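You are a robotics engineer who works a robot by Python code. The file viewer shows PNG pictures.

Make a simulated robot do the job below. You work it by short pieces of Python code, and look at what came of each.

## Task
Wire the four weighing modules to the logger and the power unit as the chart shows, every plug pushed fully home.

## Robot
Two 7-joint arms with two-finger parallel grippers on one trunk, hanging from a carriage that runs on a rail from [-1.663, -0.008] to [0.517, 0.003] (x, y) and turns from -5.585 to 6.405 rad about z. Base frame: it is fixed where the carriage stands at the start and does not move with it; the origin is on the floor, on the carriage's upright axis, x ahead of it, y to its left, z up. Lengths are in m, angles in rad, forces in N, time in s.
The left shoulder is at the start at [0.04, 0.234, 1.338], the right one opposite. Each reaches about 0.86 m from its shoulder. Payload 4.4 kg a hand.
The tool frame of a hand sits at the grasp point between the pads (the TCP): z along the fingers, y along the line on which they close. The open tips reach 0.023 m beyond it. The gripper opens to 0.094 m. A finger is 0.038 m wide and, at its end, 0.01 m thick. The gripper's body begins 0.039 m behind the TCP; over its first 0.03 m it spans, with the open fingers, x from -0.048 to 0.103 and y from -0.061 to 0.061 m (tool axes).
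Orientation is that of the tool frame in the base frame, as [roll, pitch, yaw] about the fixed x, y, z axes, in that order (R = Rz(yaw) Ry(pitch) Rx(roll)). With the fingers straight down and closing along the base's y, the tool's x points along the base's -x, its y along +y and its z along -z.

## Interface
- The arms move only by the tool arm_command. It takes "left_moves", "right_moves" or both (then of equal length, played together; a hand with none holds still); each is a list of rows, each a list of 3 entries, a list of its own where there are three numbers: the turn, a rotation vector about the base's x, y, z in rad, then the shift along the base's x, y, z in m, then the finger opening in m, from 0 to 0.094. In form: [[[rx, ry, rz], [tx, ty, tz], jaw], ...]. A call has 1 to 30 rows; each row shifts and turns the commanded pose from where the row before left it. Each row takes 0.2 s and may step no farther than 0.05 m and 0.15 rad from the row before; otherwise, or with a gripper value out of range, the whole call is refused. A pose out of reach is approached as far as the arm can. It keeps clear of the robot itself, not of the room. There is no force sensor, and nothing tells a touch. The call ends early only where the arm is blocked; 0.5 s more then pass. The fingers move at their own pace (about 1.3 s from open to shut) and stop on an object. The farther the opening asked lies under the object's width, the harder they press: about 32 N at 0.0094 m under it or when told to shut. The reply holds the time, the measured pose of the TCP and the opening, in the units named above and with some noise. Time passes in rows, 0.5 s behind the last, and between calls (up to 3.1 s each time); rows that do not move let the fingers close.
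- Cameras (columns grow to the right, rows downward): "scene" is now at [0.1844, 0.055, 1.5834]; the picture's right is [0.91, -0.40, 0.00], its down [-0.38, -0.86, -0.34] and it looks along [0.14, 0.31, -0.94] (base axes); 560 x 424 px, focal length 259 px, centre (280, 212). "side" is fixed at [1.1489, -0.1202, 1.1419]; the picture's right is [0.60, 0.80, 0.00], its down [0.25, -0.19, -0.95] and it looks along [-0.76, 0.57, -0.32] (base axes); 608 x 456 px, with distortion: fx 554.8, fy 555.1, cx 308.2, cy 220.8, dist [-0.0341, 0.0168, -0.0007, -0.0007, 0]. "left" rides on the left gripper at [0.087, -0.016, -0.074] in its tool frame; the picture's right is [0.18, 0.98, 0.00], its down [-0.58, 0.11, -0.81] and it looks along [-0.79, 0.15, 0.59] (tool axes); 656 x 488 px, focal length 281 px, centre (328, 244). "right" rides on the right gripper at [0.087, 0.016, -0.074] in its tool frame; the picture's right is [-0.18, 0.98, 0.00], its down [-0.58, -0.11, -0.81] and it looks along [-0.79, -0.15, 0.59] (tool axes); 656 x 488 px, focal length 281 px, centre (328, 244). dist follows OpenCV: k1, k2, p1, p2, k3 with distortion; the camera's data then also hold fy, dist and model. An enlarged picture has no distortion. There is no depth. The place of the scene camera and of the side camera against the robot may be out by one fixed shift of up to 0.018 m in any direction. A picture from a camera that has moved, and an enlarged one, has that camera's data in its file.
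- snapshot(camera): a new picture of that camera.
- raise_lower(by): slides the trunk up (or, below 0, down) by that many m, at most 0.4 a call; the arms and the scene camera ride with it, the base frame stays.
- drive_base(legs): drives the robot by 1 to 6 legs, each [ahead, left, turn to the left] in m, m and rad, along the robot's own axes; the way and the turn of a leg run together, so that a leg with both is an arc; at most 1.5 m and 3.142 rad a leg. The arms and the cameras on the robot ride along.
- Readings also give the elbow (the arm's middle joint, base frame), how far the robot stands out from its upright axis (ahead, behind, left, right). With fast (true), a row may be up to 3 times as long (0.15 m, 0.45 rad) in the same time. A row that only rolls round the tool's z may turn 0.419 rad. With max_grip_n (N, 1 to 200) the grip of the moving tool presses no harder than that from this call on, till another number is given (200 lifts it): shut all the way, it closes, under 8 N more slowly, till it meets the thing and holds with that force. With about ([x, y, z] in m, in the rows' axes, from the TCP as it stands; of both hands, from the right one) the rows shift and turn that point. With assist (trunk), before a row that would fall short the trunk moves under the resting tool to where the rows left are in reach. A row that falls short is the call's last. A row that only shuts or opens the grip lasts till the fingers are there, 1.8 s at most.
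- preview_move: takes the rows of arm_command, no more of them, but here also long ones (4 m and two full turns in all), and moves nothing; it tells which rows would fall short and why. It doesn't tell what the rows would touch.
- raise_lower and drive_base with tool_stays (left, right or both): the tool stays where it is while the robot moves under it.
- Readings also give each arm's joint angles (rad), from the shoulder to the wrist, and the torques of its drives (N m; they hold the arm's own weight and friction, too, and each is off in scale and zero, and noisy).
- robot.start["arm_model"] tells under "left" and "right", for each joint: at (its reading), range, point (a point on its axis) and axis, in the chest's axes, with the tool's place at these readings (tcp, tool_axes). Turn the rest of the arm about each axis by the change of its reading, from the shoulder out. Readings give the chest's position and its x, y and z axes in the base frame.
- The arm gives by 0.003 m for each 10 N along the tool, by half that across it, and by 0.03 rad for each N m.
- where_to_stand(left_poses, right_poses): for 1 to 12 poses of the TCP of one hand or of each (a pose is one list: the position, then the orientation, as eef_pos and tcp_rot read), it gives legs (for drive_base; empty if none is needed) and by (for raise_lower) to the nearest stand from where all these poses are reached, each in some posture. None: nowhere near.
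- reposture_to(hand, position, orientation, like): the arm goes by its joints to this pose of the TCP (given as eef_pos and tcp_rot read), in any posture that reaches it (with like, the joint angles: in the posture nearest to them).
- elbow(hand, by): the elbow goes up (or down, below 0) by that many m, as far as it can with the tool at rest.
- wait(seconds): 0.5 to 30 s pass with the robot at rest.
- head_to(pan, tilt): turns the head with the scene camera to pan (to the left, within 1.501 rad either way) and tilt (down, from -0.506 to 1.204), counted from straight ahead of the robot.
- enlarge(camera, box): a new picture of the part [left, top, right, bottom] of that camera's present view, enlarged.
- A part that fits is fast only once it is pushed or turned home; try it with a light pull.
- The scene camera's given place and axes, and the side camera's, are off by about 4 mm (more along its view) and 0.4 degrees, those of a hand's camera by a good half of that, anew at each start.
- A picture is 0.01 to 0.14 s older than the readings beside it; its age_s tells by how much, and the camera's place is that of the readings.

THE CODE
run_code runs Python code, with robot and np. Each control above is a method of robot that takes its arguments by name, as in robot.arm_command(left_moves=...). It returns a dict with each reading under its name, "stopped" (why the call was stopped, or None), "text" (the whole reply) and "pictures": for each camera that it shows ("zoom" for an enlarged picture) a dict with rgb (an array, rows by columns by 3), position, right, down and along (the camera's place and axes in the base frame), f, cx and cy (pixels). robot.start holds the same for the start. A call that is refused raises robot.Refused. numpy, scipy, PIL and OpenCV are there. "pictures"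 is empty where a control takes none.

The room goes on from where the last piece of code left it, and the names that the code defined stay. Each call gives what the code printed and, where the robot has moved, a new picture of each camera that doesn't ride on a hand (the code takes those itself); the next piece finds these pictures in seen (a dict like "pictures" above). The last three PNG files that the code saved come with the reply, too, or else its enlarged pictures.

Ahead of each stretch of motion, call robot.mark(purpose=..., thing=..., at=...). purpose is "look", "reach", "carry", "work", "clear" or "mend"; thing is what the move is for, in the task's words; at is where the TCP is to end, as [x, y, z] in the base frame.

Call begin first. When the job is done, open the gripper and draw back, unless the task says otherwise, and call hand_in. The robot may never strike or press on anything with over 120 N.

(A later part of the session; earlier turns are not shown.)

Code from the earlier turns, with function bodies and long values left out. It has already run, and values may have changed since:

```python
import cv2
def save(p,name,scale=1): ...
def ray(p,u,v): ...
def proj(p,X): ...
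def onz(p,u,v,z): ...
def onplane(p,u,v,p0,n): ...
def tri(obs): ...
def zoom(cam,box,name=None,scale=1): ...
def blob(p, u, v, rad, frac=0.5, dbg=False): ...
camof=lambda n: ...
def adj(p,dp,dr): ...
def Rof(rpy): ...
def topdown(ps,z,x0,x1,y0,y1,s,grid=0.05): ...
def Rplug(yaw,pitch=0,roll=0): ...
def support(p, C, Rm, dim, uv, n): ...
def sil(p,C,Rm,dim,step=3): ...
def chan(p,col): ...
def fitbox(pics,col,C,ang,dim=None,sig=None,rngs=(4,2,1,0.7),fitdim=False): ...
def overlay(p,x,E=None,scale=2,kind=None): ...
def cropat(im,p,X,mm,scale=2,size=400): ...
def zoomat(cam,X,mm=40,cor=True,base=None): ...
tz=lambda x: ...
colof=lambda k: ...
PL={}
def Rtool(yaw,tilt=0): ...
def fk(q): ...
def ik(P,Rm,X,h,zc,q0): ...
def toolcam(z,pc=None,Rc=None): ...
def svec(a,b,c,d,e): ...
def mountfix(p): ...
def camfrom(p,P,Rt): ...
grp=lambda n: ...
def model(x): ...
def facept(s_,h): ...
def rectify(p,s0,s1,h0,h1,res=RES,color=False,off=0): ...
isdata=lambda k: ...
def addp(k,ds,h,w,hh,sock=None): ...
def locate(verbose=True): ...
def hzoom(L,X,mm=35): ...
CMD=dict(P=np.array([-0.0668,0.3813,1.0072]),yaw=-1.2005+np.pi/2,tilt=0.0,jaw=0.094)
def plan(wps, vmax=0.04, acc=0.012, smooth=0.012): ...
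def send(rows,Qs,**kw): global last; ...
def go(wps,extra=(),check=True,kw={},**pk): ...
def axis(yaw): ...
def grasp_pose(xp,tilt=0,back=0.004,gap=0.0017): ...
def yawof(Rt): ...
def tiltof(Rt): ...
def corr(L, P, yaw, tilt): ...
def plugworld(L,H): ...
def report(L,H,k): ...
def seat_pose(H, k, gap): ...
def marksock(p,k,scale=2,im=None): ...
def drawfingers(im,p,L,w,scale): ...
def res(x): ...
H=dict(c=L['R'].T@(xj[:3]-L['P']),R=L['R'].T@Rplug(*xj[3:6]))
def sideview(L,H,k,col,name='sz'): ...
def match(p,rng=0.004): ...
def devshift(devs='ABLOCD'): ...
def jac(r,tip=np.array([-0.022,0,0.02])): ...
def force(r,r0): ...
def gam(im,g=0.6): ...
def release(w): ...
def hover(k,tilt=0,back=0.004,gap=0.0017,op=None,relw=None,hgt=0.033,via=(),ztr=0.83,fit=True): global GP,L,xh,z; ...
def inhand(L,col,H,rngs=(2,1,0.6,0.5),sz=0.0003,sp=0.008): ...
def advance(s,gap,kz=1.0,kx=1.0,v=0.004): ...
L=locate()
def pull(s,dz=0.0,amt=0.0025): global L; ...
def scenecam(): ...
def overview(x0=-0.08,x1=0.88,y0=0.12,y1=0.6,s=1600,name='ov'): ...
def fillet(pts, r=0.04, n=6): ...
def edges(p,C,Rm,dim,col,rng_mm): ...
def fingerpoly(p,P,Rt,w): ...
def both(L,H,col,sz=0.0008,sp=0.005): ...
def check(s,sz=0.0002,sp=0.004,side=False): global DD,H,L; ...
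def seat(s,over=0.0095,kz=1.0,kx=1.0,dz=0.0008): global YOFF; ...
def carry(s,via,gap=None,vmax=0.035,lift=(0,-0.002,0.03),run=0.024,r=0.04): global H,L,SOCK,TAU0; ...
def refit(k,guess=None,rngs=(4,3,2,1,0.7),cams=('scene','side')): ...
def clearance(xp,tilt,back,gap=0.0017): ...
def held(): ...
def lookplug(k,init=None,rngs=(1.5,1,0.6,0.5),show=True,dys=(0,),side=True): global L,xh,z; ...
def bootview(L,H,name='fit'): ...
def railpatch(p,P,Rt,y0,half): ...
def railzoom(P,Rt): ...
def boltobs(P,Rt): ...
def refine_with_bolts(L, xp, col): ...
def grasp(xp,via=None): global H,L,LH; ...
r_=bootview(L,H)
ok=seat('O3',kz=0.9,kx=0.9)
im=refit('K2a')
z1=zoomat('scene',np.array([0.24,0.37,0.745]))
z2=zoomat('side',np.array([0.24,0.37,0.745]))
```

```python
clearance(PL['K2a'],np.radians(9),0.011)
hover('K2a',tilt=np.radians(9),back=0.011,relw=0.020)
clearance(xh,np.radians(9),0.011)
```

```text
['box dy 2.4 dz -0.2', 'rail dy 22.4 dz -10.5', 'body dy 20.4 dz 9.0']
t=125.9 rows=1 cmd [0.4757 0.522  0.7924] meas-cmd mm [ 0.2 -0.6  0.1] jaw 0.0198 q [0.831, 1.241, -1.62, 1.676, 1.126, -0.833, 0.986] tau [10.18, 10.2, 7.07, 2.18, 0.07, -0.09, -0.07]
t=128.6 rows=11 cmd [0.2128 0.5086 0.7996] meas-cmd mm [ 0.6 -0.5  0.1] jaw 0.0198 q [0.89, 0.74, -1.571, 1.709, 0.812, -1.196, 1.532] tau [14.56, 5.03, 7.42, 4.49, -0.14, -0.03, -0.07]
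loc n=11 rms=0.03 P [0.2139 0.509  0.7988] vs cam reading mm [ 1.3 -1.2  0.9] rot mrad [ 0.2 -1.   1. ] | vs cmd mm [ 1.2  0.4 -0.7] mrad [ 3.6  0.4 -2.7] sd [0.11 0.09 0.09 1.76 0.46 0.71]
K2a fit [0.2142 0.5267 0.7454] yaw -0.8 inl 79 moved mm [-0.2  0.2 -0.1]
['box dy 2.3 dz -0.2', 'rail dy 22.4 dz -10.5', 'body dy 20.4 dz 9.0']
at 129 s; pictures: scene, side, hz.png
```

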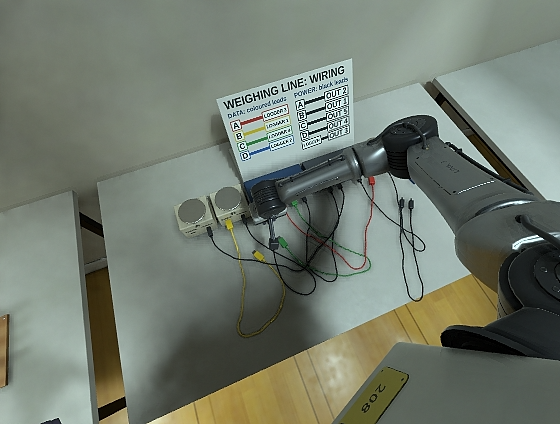

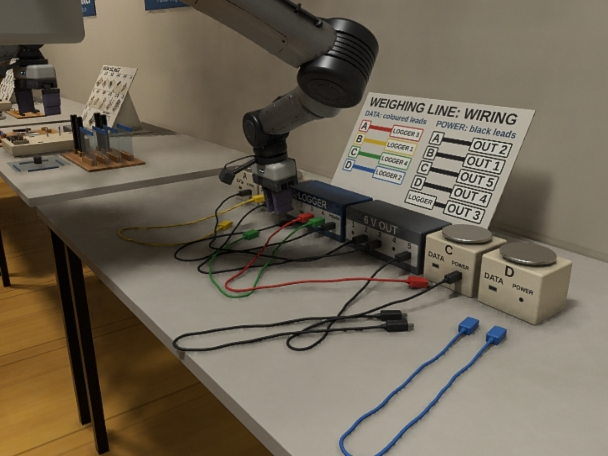

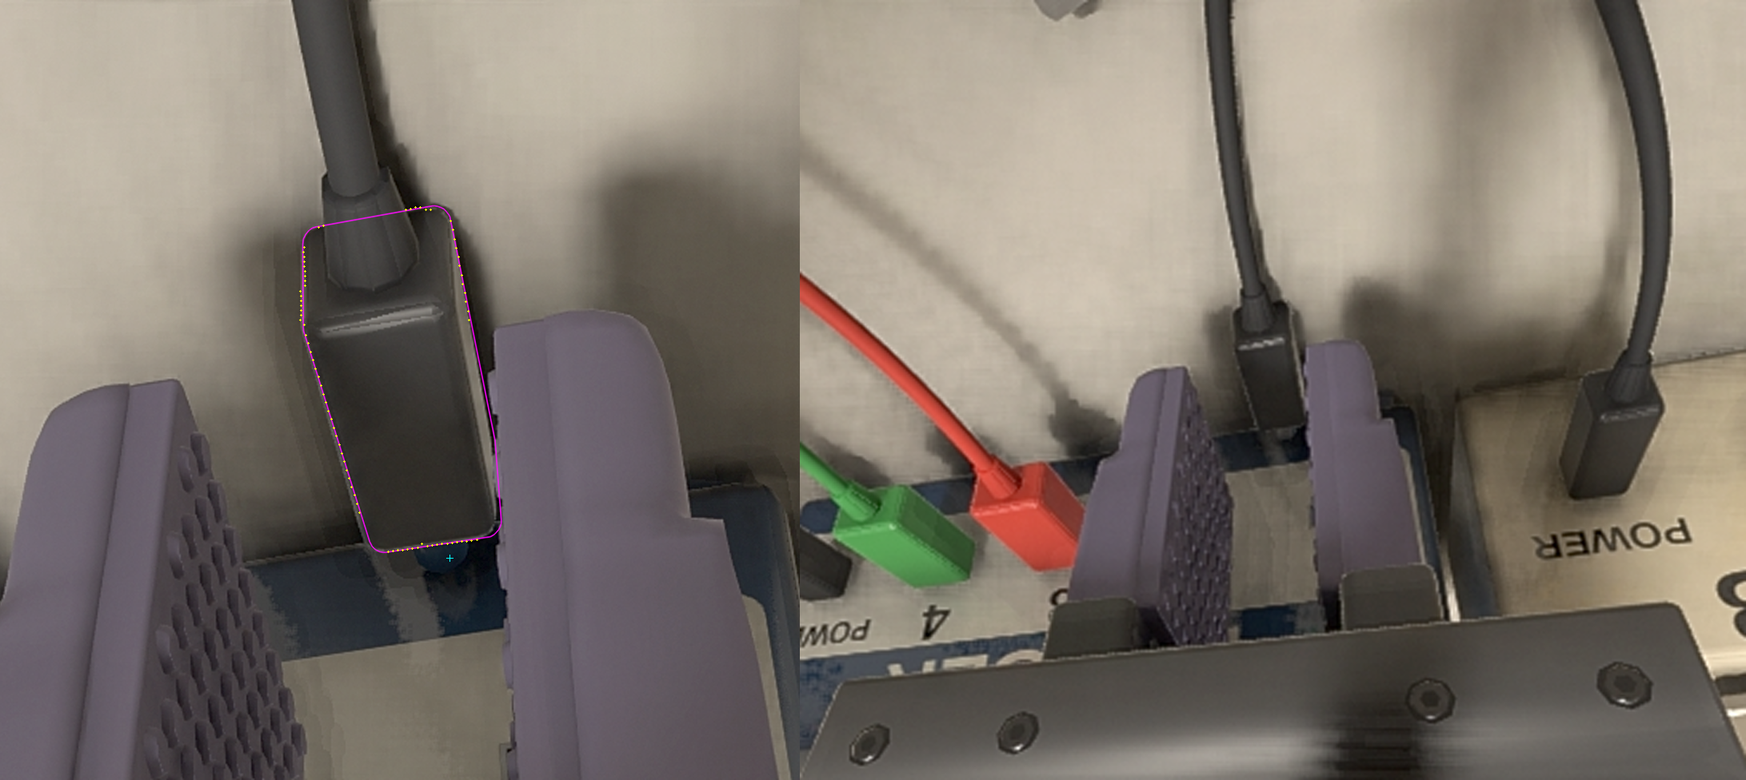

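```python
grasp(xh)
```

```text
t=130.4 rows=5 cmd [0.2128 0.508  0.7674] meas-cmd mm [ 0.6 -0.8  0.3] jaw 0.0117 q [0.846, 0.709, -1.576, 1.627, 0.792, -1.133, 1.503] tau [15.16, 4.21, 7.48, 3.65, -0.05, -0.1, -0.07]
loc n=3 rms=0.03 P [0.215  0.5073 0.7672] vs cam reading mm [-0.  -1.3  0.3] rot mrad [0.1 1.  0.5] | vs cmd mm [ 2.2 -0.7 -0.2] mrad [-1.9  3.9  1.7] sd [0.24 0.16 0.12 1.78 0.73 1.46]
bolts [(0.67, -0.6, 0.0), (0.68, -0.45, -0.15), (0.62, 0.3, -0.3)]
TCP z 0.7672 with bolts 0.7674 planned 0.7669
inhand shift mm [0.07 0.07 0.05] ang deg [0.01 0.01 0.01] c [-0.016   0.0002  0.0247]
at 130 s; pictures: scene, side, hz.png
```

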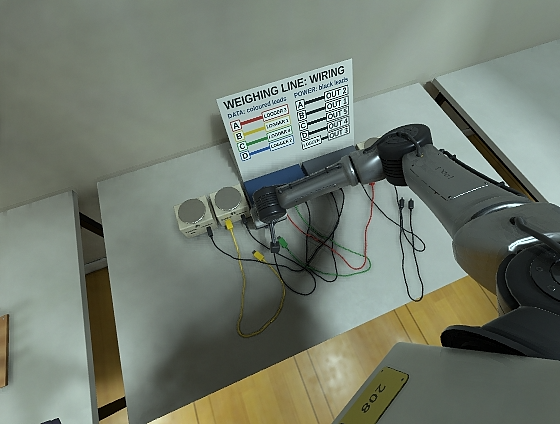

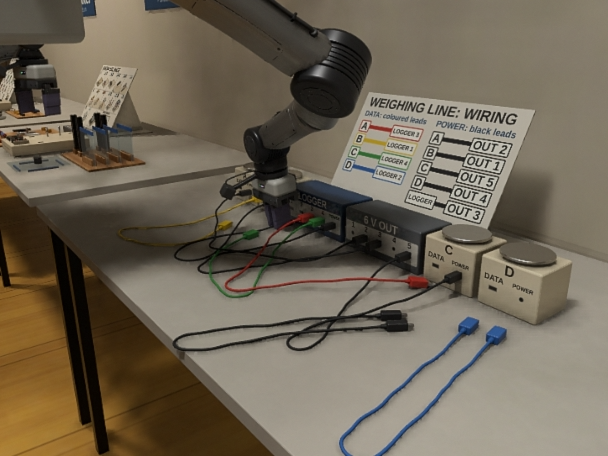

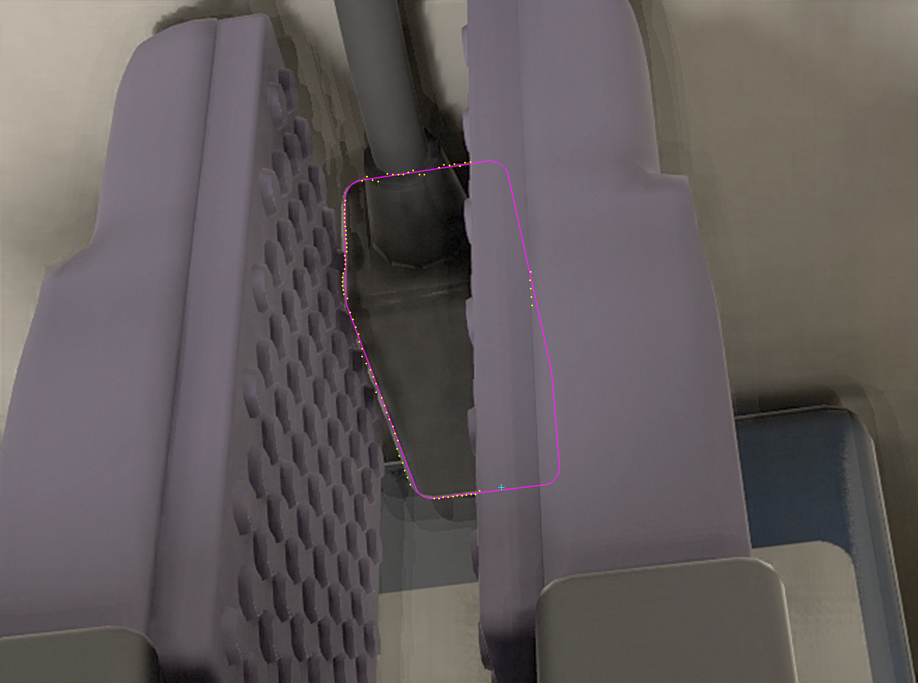

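```python
assert held()
Ps,ys,ts=seat_pose(H,'O1',0.0135)
robot.mark(purpose='carry',thing='black power plug to OUT 1, drawing its lead free',at=Ps.tolist())
P0=CMD['P'].copy()
pts=fillet([P0,P0+[0,-0.006,0.02],np.array([0.212,0.45,0.90]),np.array([0.225,0.41,1.07])],0.05)
d=np.cumsum([np.linalg.norm(b-a) for a,b in zip([P0]+pts[:-1],pts)])
go([(p_,CMD['yaw'],CMD['tilt'],0.0,0.012 if di<0.02 else 0.035) for p_,di in zip(pts,d)],smooth=0.001)
z2=zoom('side',[130,60,400,330]); save(gam(np.asarray(z2['rgb'])),'x',2)
overview()
```

```text
t=133.5 rows=13 cmd [0.225 0.41  1.07 ] meas-cmd mm [0.1 0.5 0.2] jaw 0.0116 q [1.23, 0.904, -1.358, 2.429, 1.244, -1.737, 1.852] tau [12.87, 3.01, 7.63, 2.28, -0.15, -0.15, -0.09]
at 134 s; pictures: scene, side, x.png, ov.png
```

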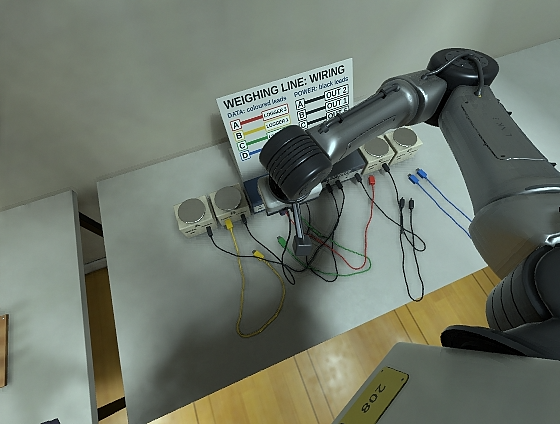

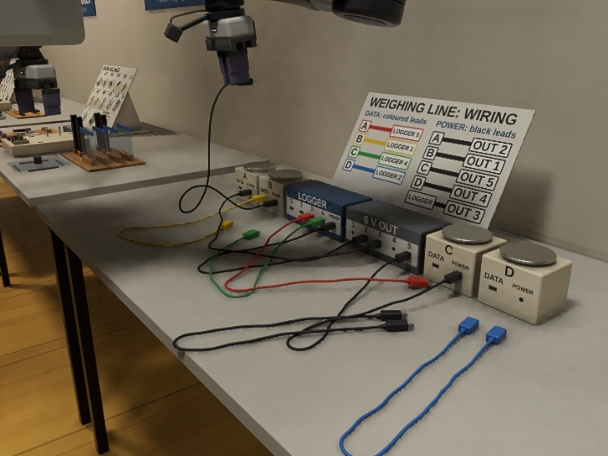

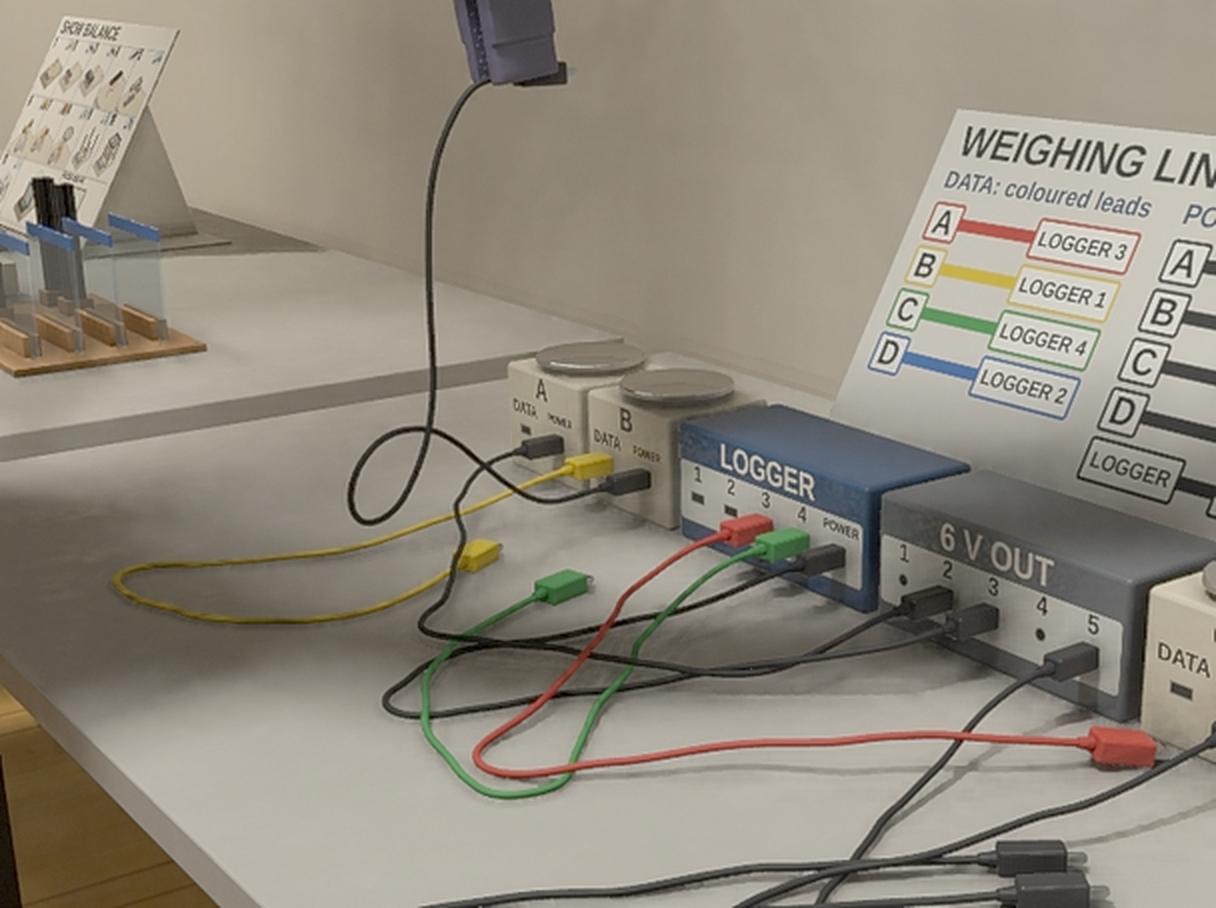

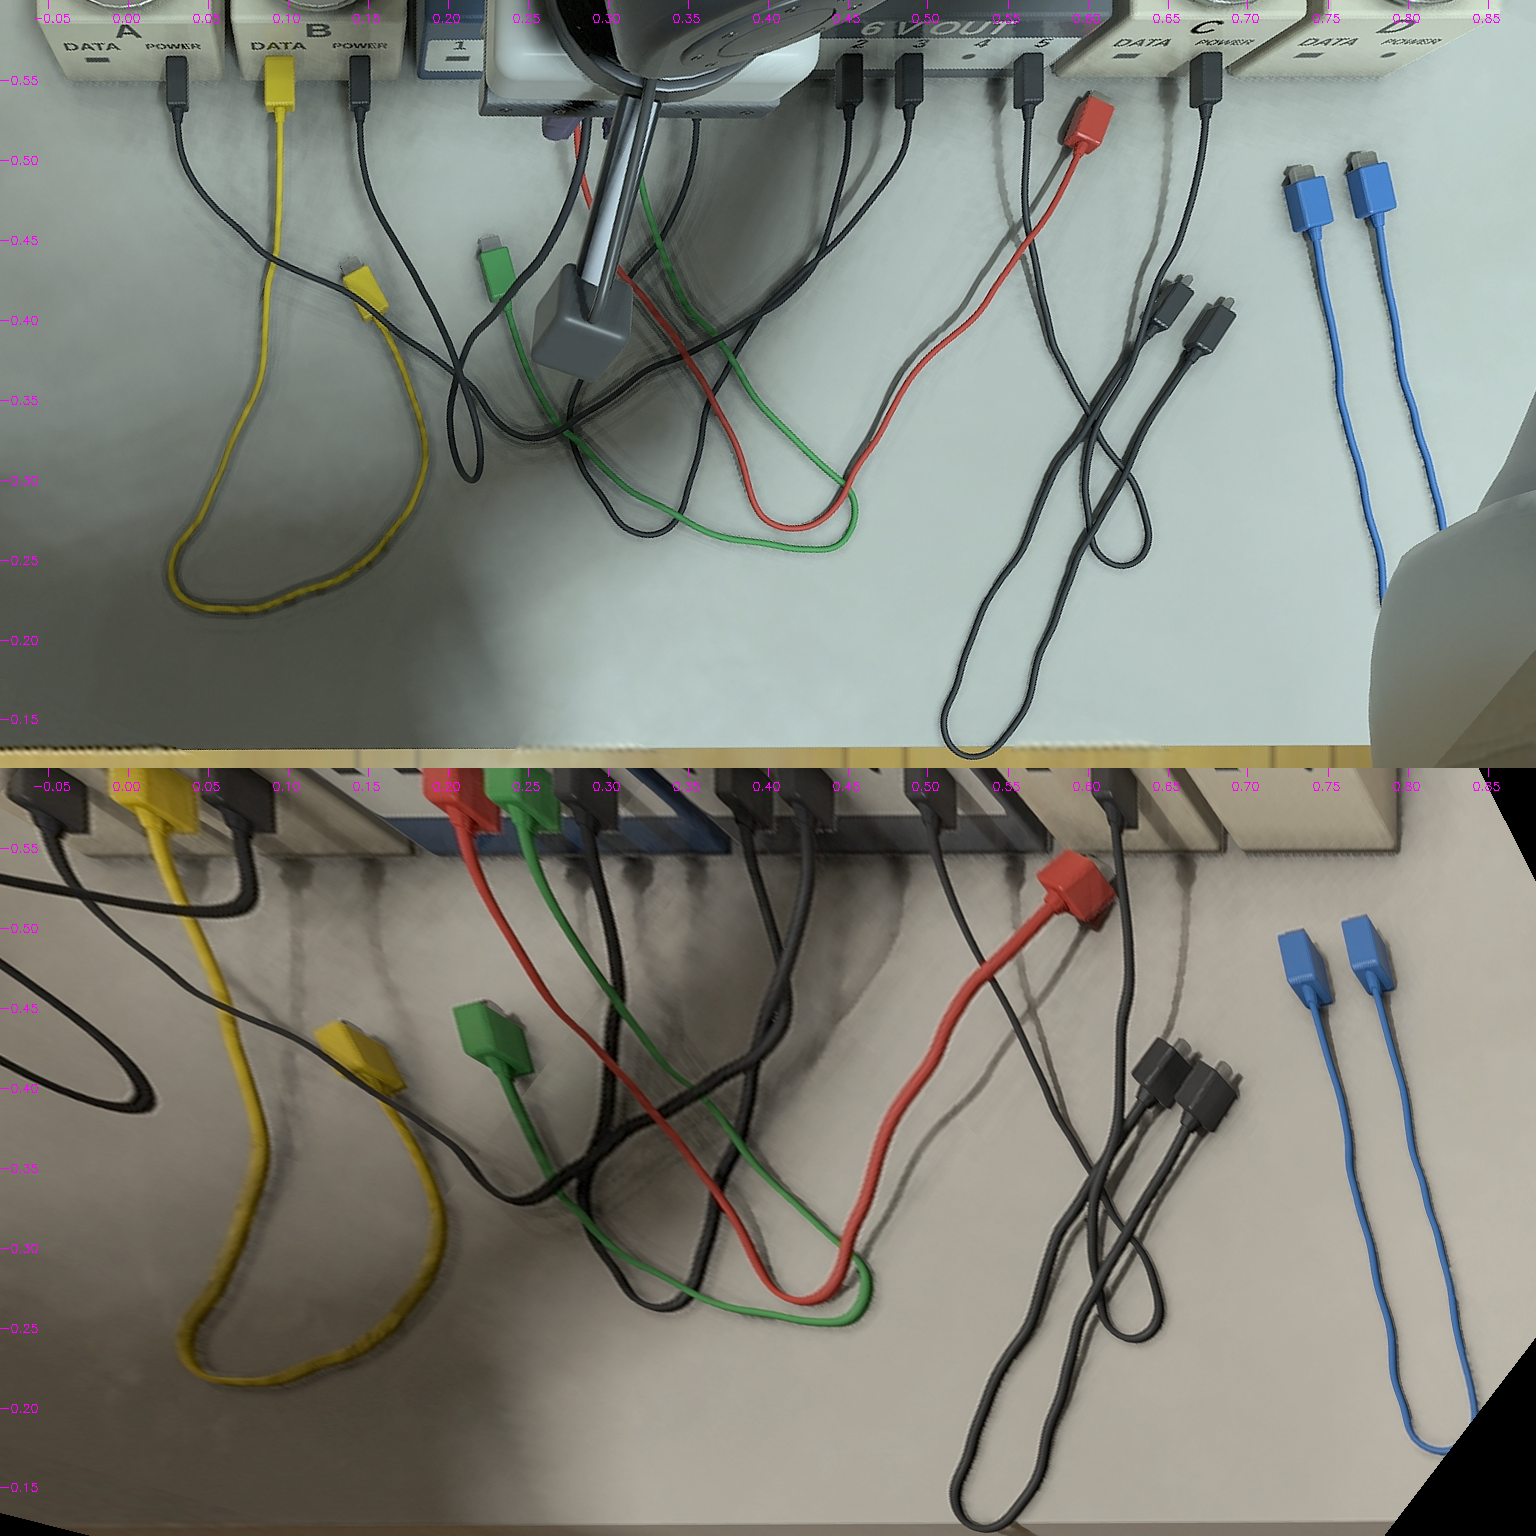

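```python
P0=CMD['P'].copy()
pts=fillet([P0,np.array([0.29,0.35,1.02]),np.array([0.325,0.33,0.92])],0.05)
go([(p_,CMD['yaw'],CMD['tilt'],0.0) for p_ in pts],vmax=0.035,smooth=0.001)
z2=zoom('side',[130,110,400,330]); save(gam(np.asarray(z2['rgb'])),'x',2)
overview()
```

```text
PREVIEW right hand would fall short: row 3, 4, 5, 6 (row 3: joint 4 at its end (1 is at the shoulder); short by 0.019 m and 0.0 rad; the last pose is in reach with the trunk moved by 0.05 m; with assist the robot looks for a place from which the rows are in reach)
at 134 s; pictures: scene, side, x.png, ov.png
```

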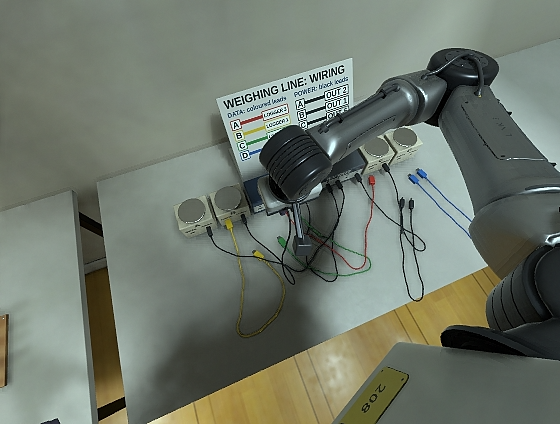

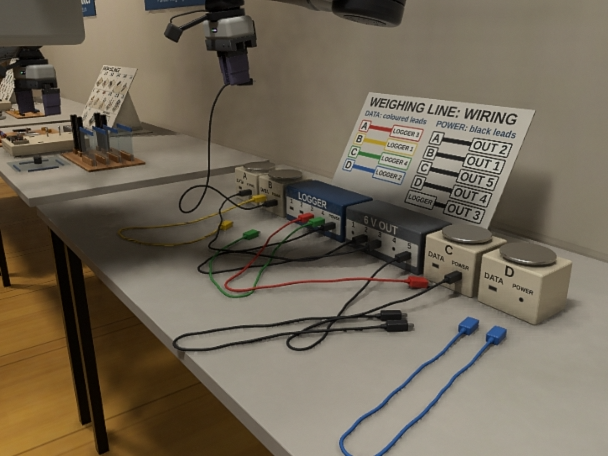

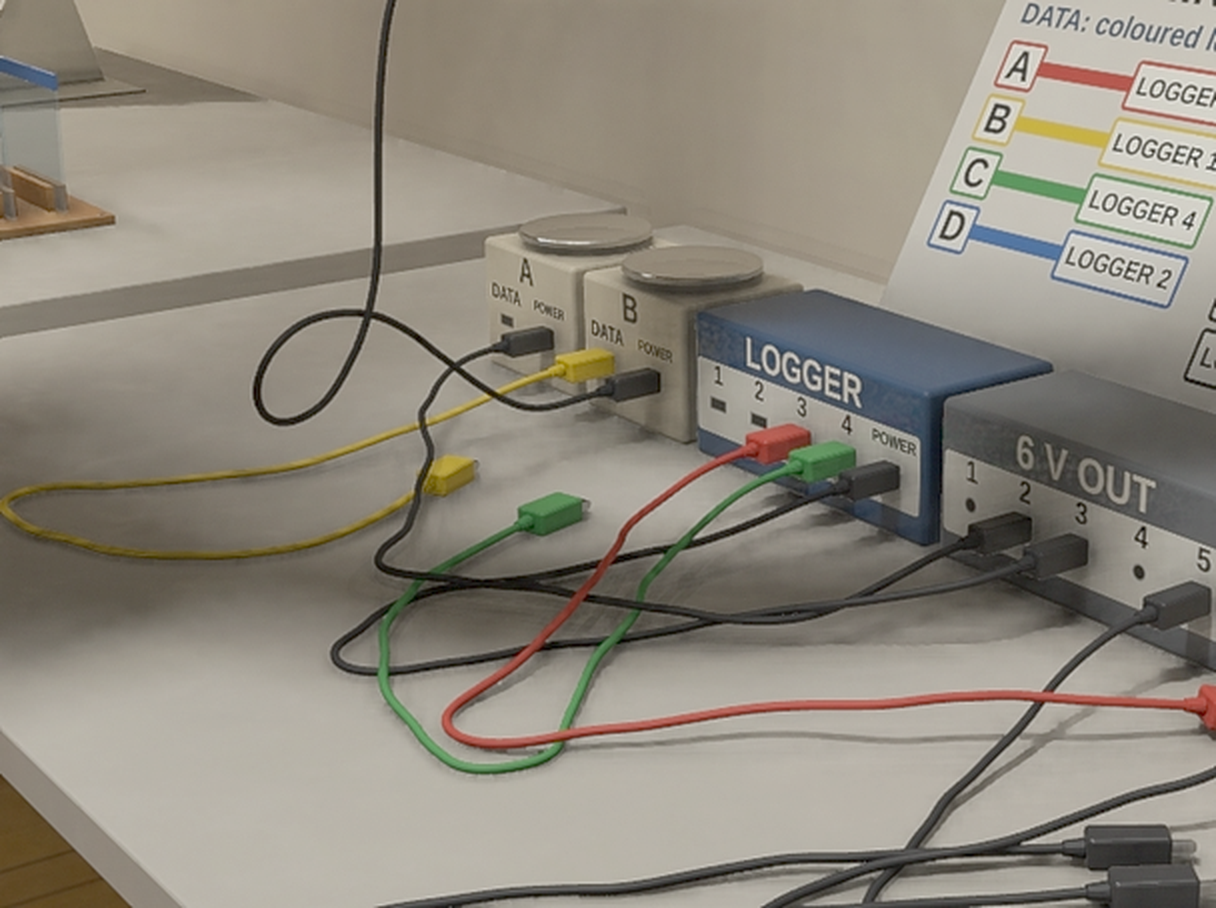

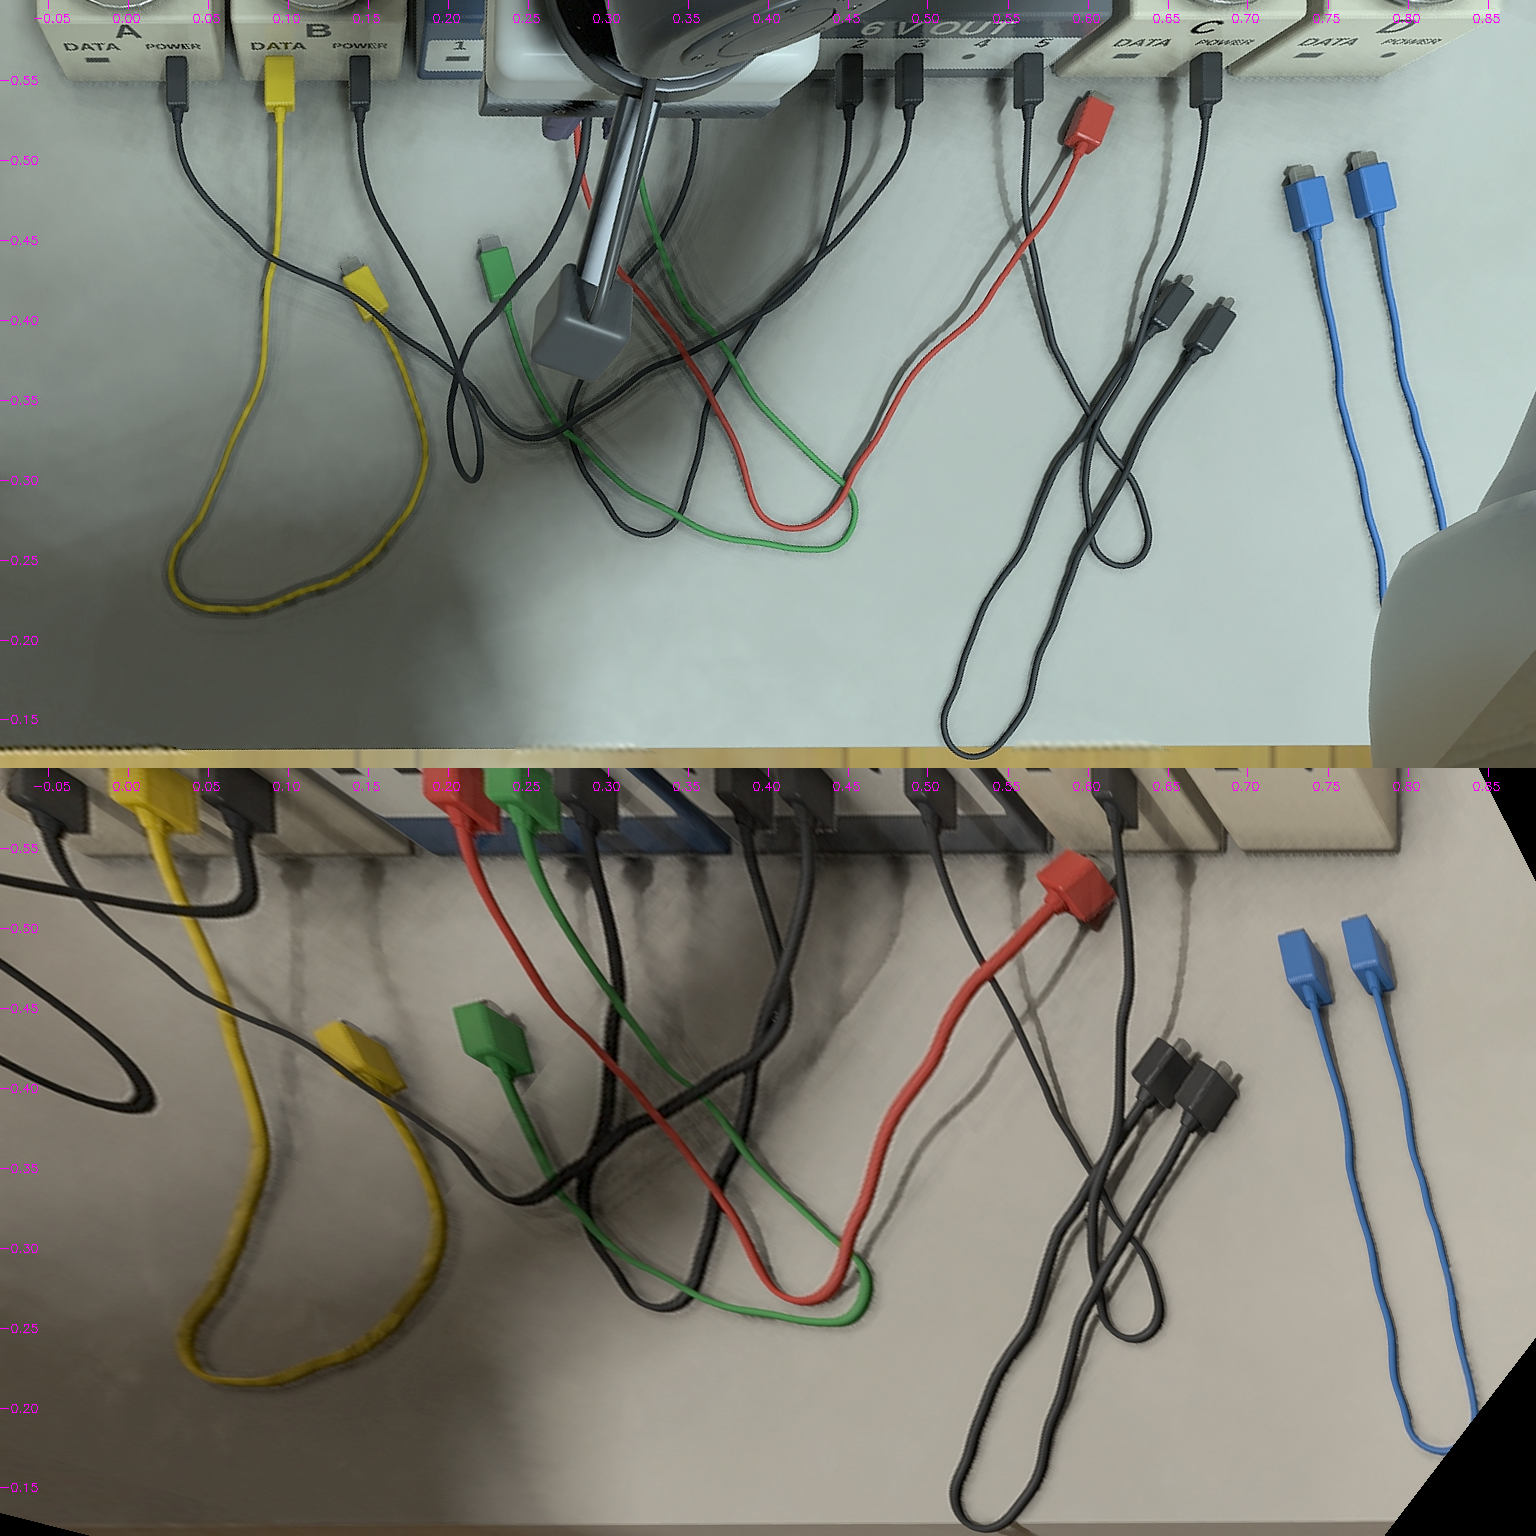

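```python
P0=CMD['P'].copy()
def pv(wps,**pk):
    rows,Qs=plan(wps,**pk); t=robot.preview_move(right_moves=rows[:30])['text']; return 'every row is in reach' in t
for e in ([0.30,0.365,0.90],[0.31,0.38,0.90],[0.31,0.40,0.90]):
    pts=fillet([P0,np.array([0.27,0.405,1.0]),np.array(e)],0.05)
    w=[(p_,CMD['yaw'],CMD['tilt'],0.0) for p_ in pts]
    if pv(w,vmax=0.035,smooth=0.001):
        go(w,vmax=0.035,smooth=0.001); break
    print('no',e)
z2=zoom('side',[130,110,400,330]); save(gam(np.asarray(z2['rgb'])),'x',2)
overview()
```

```text
t=136.4 rows=8 cmd [0.3   0.365 0.9  ] meas-cmd mm [ 1.5 -1.7 -1.5] jaw 0.0116 q [0.841, 1.08, -1.607, 2.395, 0.679, -1.419, 1.801] tau [9.09, 6.16, 6.08, 5.6, 0.05, -0.09, -0.1]
at 137 s; pictures: scene, side, x.png, ov.png
```

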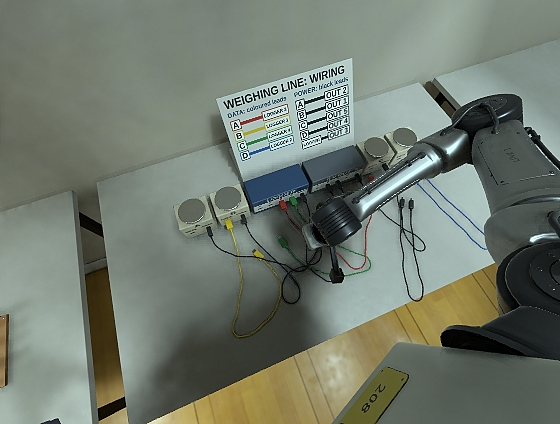

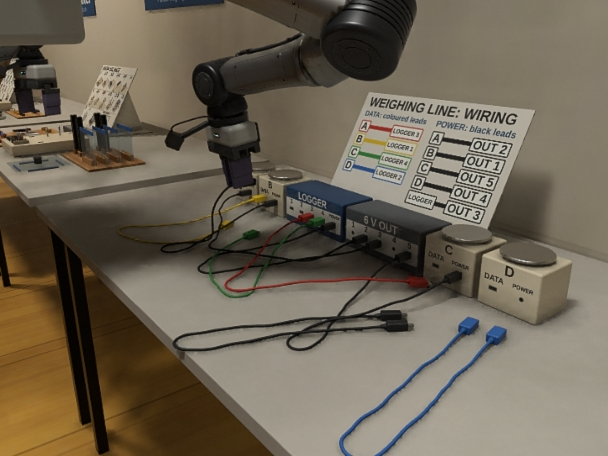

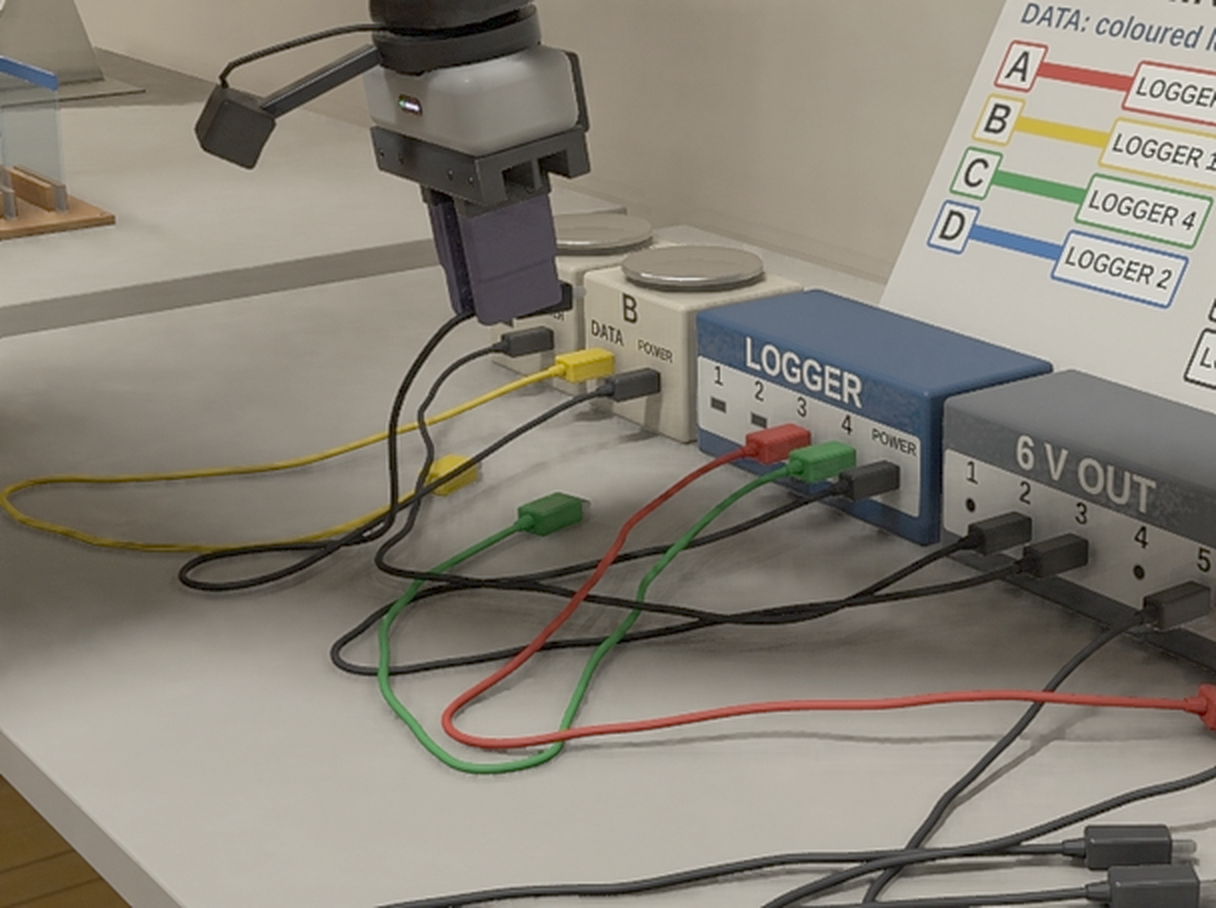

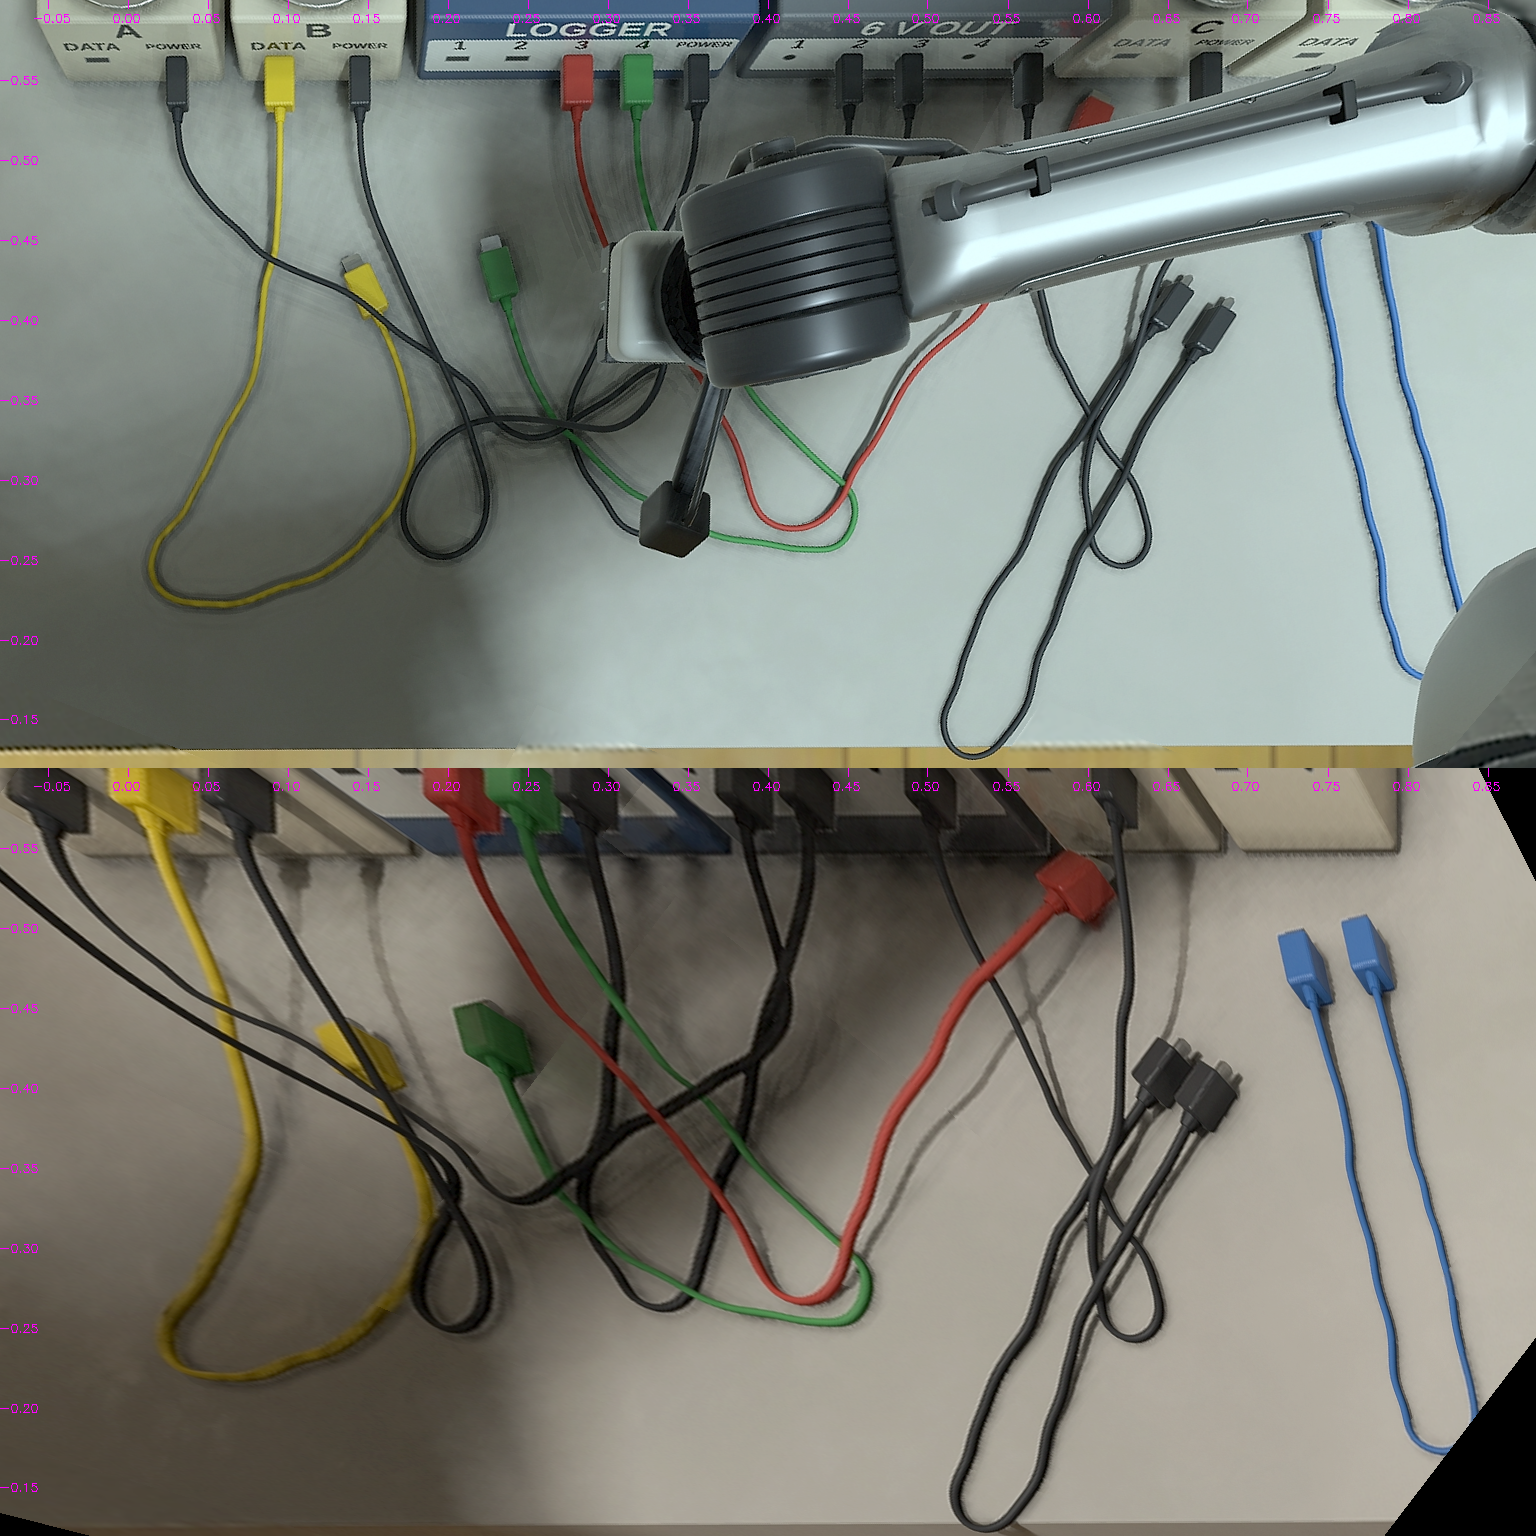

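```python
carry('O1',[(0.385,0.385,0.835),(0.401,0.44,0.805)],lift=None,r=0.05)
bootview(L,H)
overview()
```

```text
t=139.2 rows=11 cmd [0.4025 0.5038 0.7937] meas-cmd mm [ 0.7 -1.5  0.1] jaw 0.0116 q [0.834, 1.154, -1.639, 1.819, 0.841, -0.916, 1.332] tau [10.17, 8.93, 7.24, 2.12, 0.02, -0.05, -0.14]
loc n=15 rms=0.05 P [0.4041 0.5015 0.7933] vs cam reading mm [-0.2 -2.2 -0.4] rot mrad [0.1 0.3 2.2] | vs cmd mm [ 1.6 -2.3 -0.4] mrad [-1.  -2.2 -3.6] sd [0.09 0.07 0.1  1.74 0.38 0.59]
both: shift mm [-0.08 -0.48  0.18] side pts 12
front face vs socket mm: side 0.40 gap 15.89 up -0.54 yaw,pitch,roll deg [-0.22 -0.12 -0.33]
at 139 s; pictures: scene, side, chk.png, fit.png, ov.png
```

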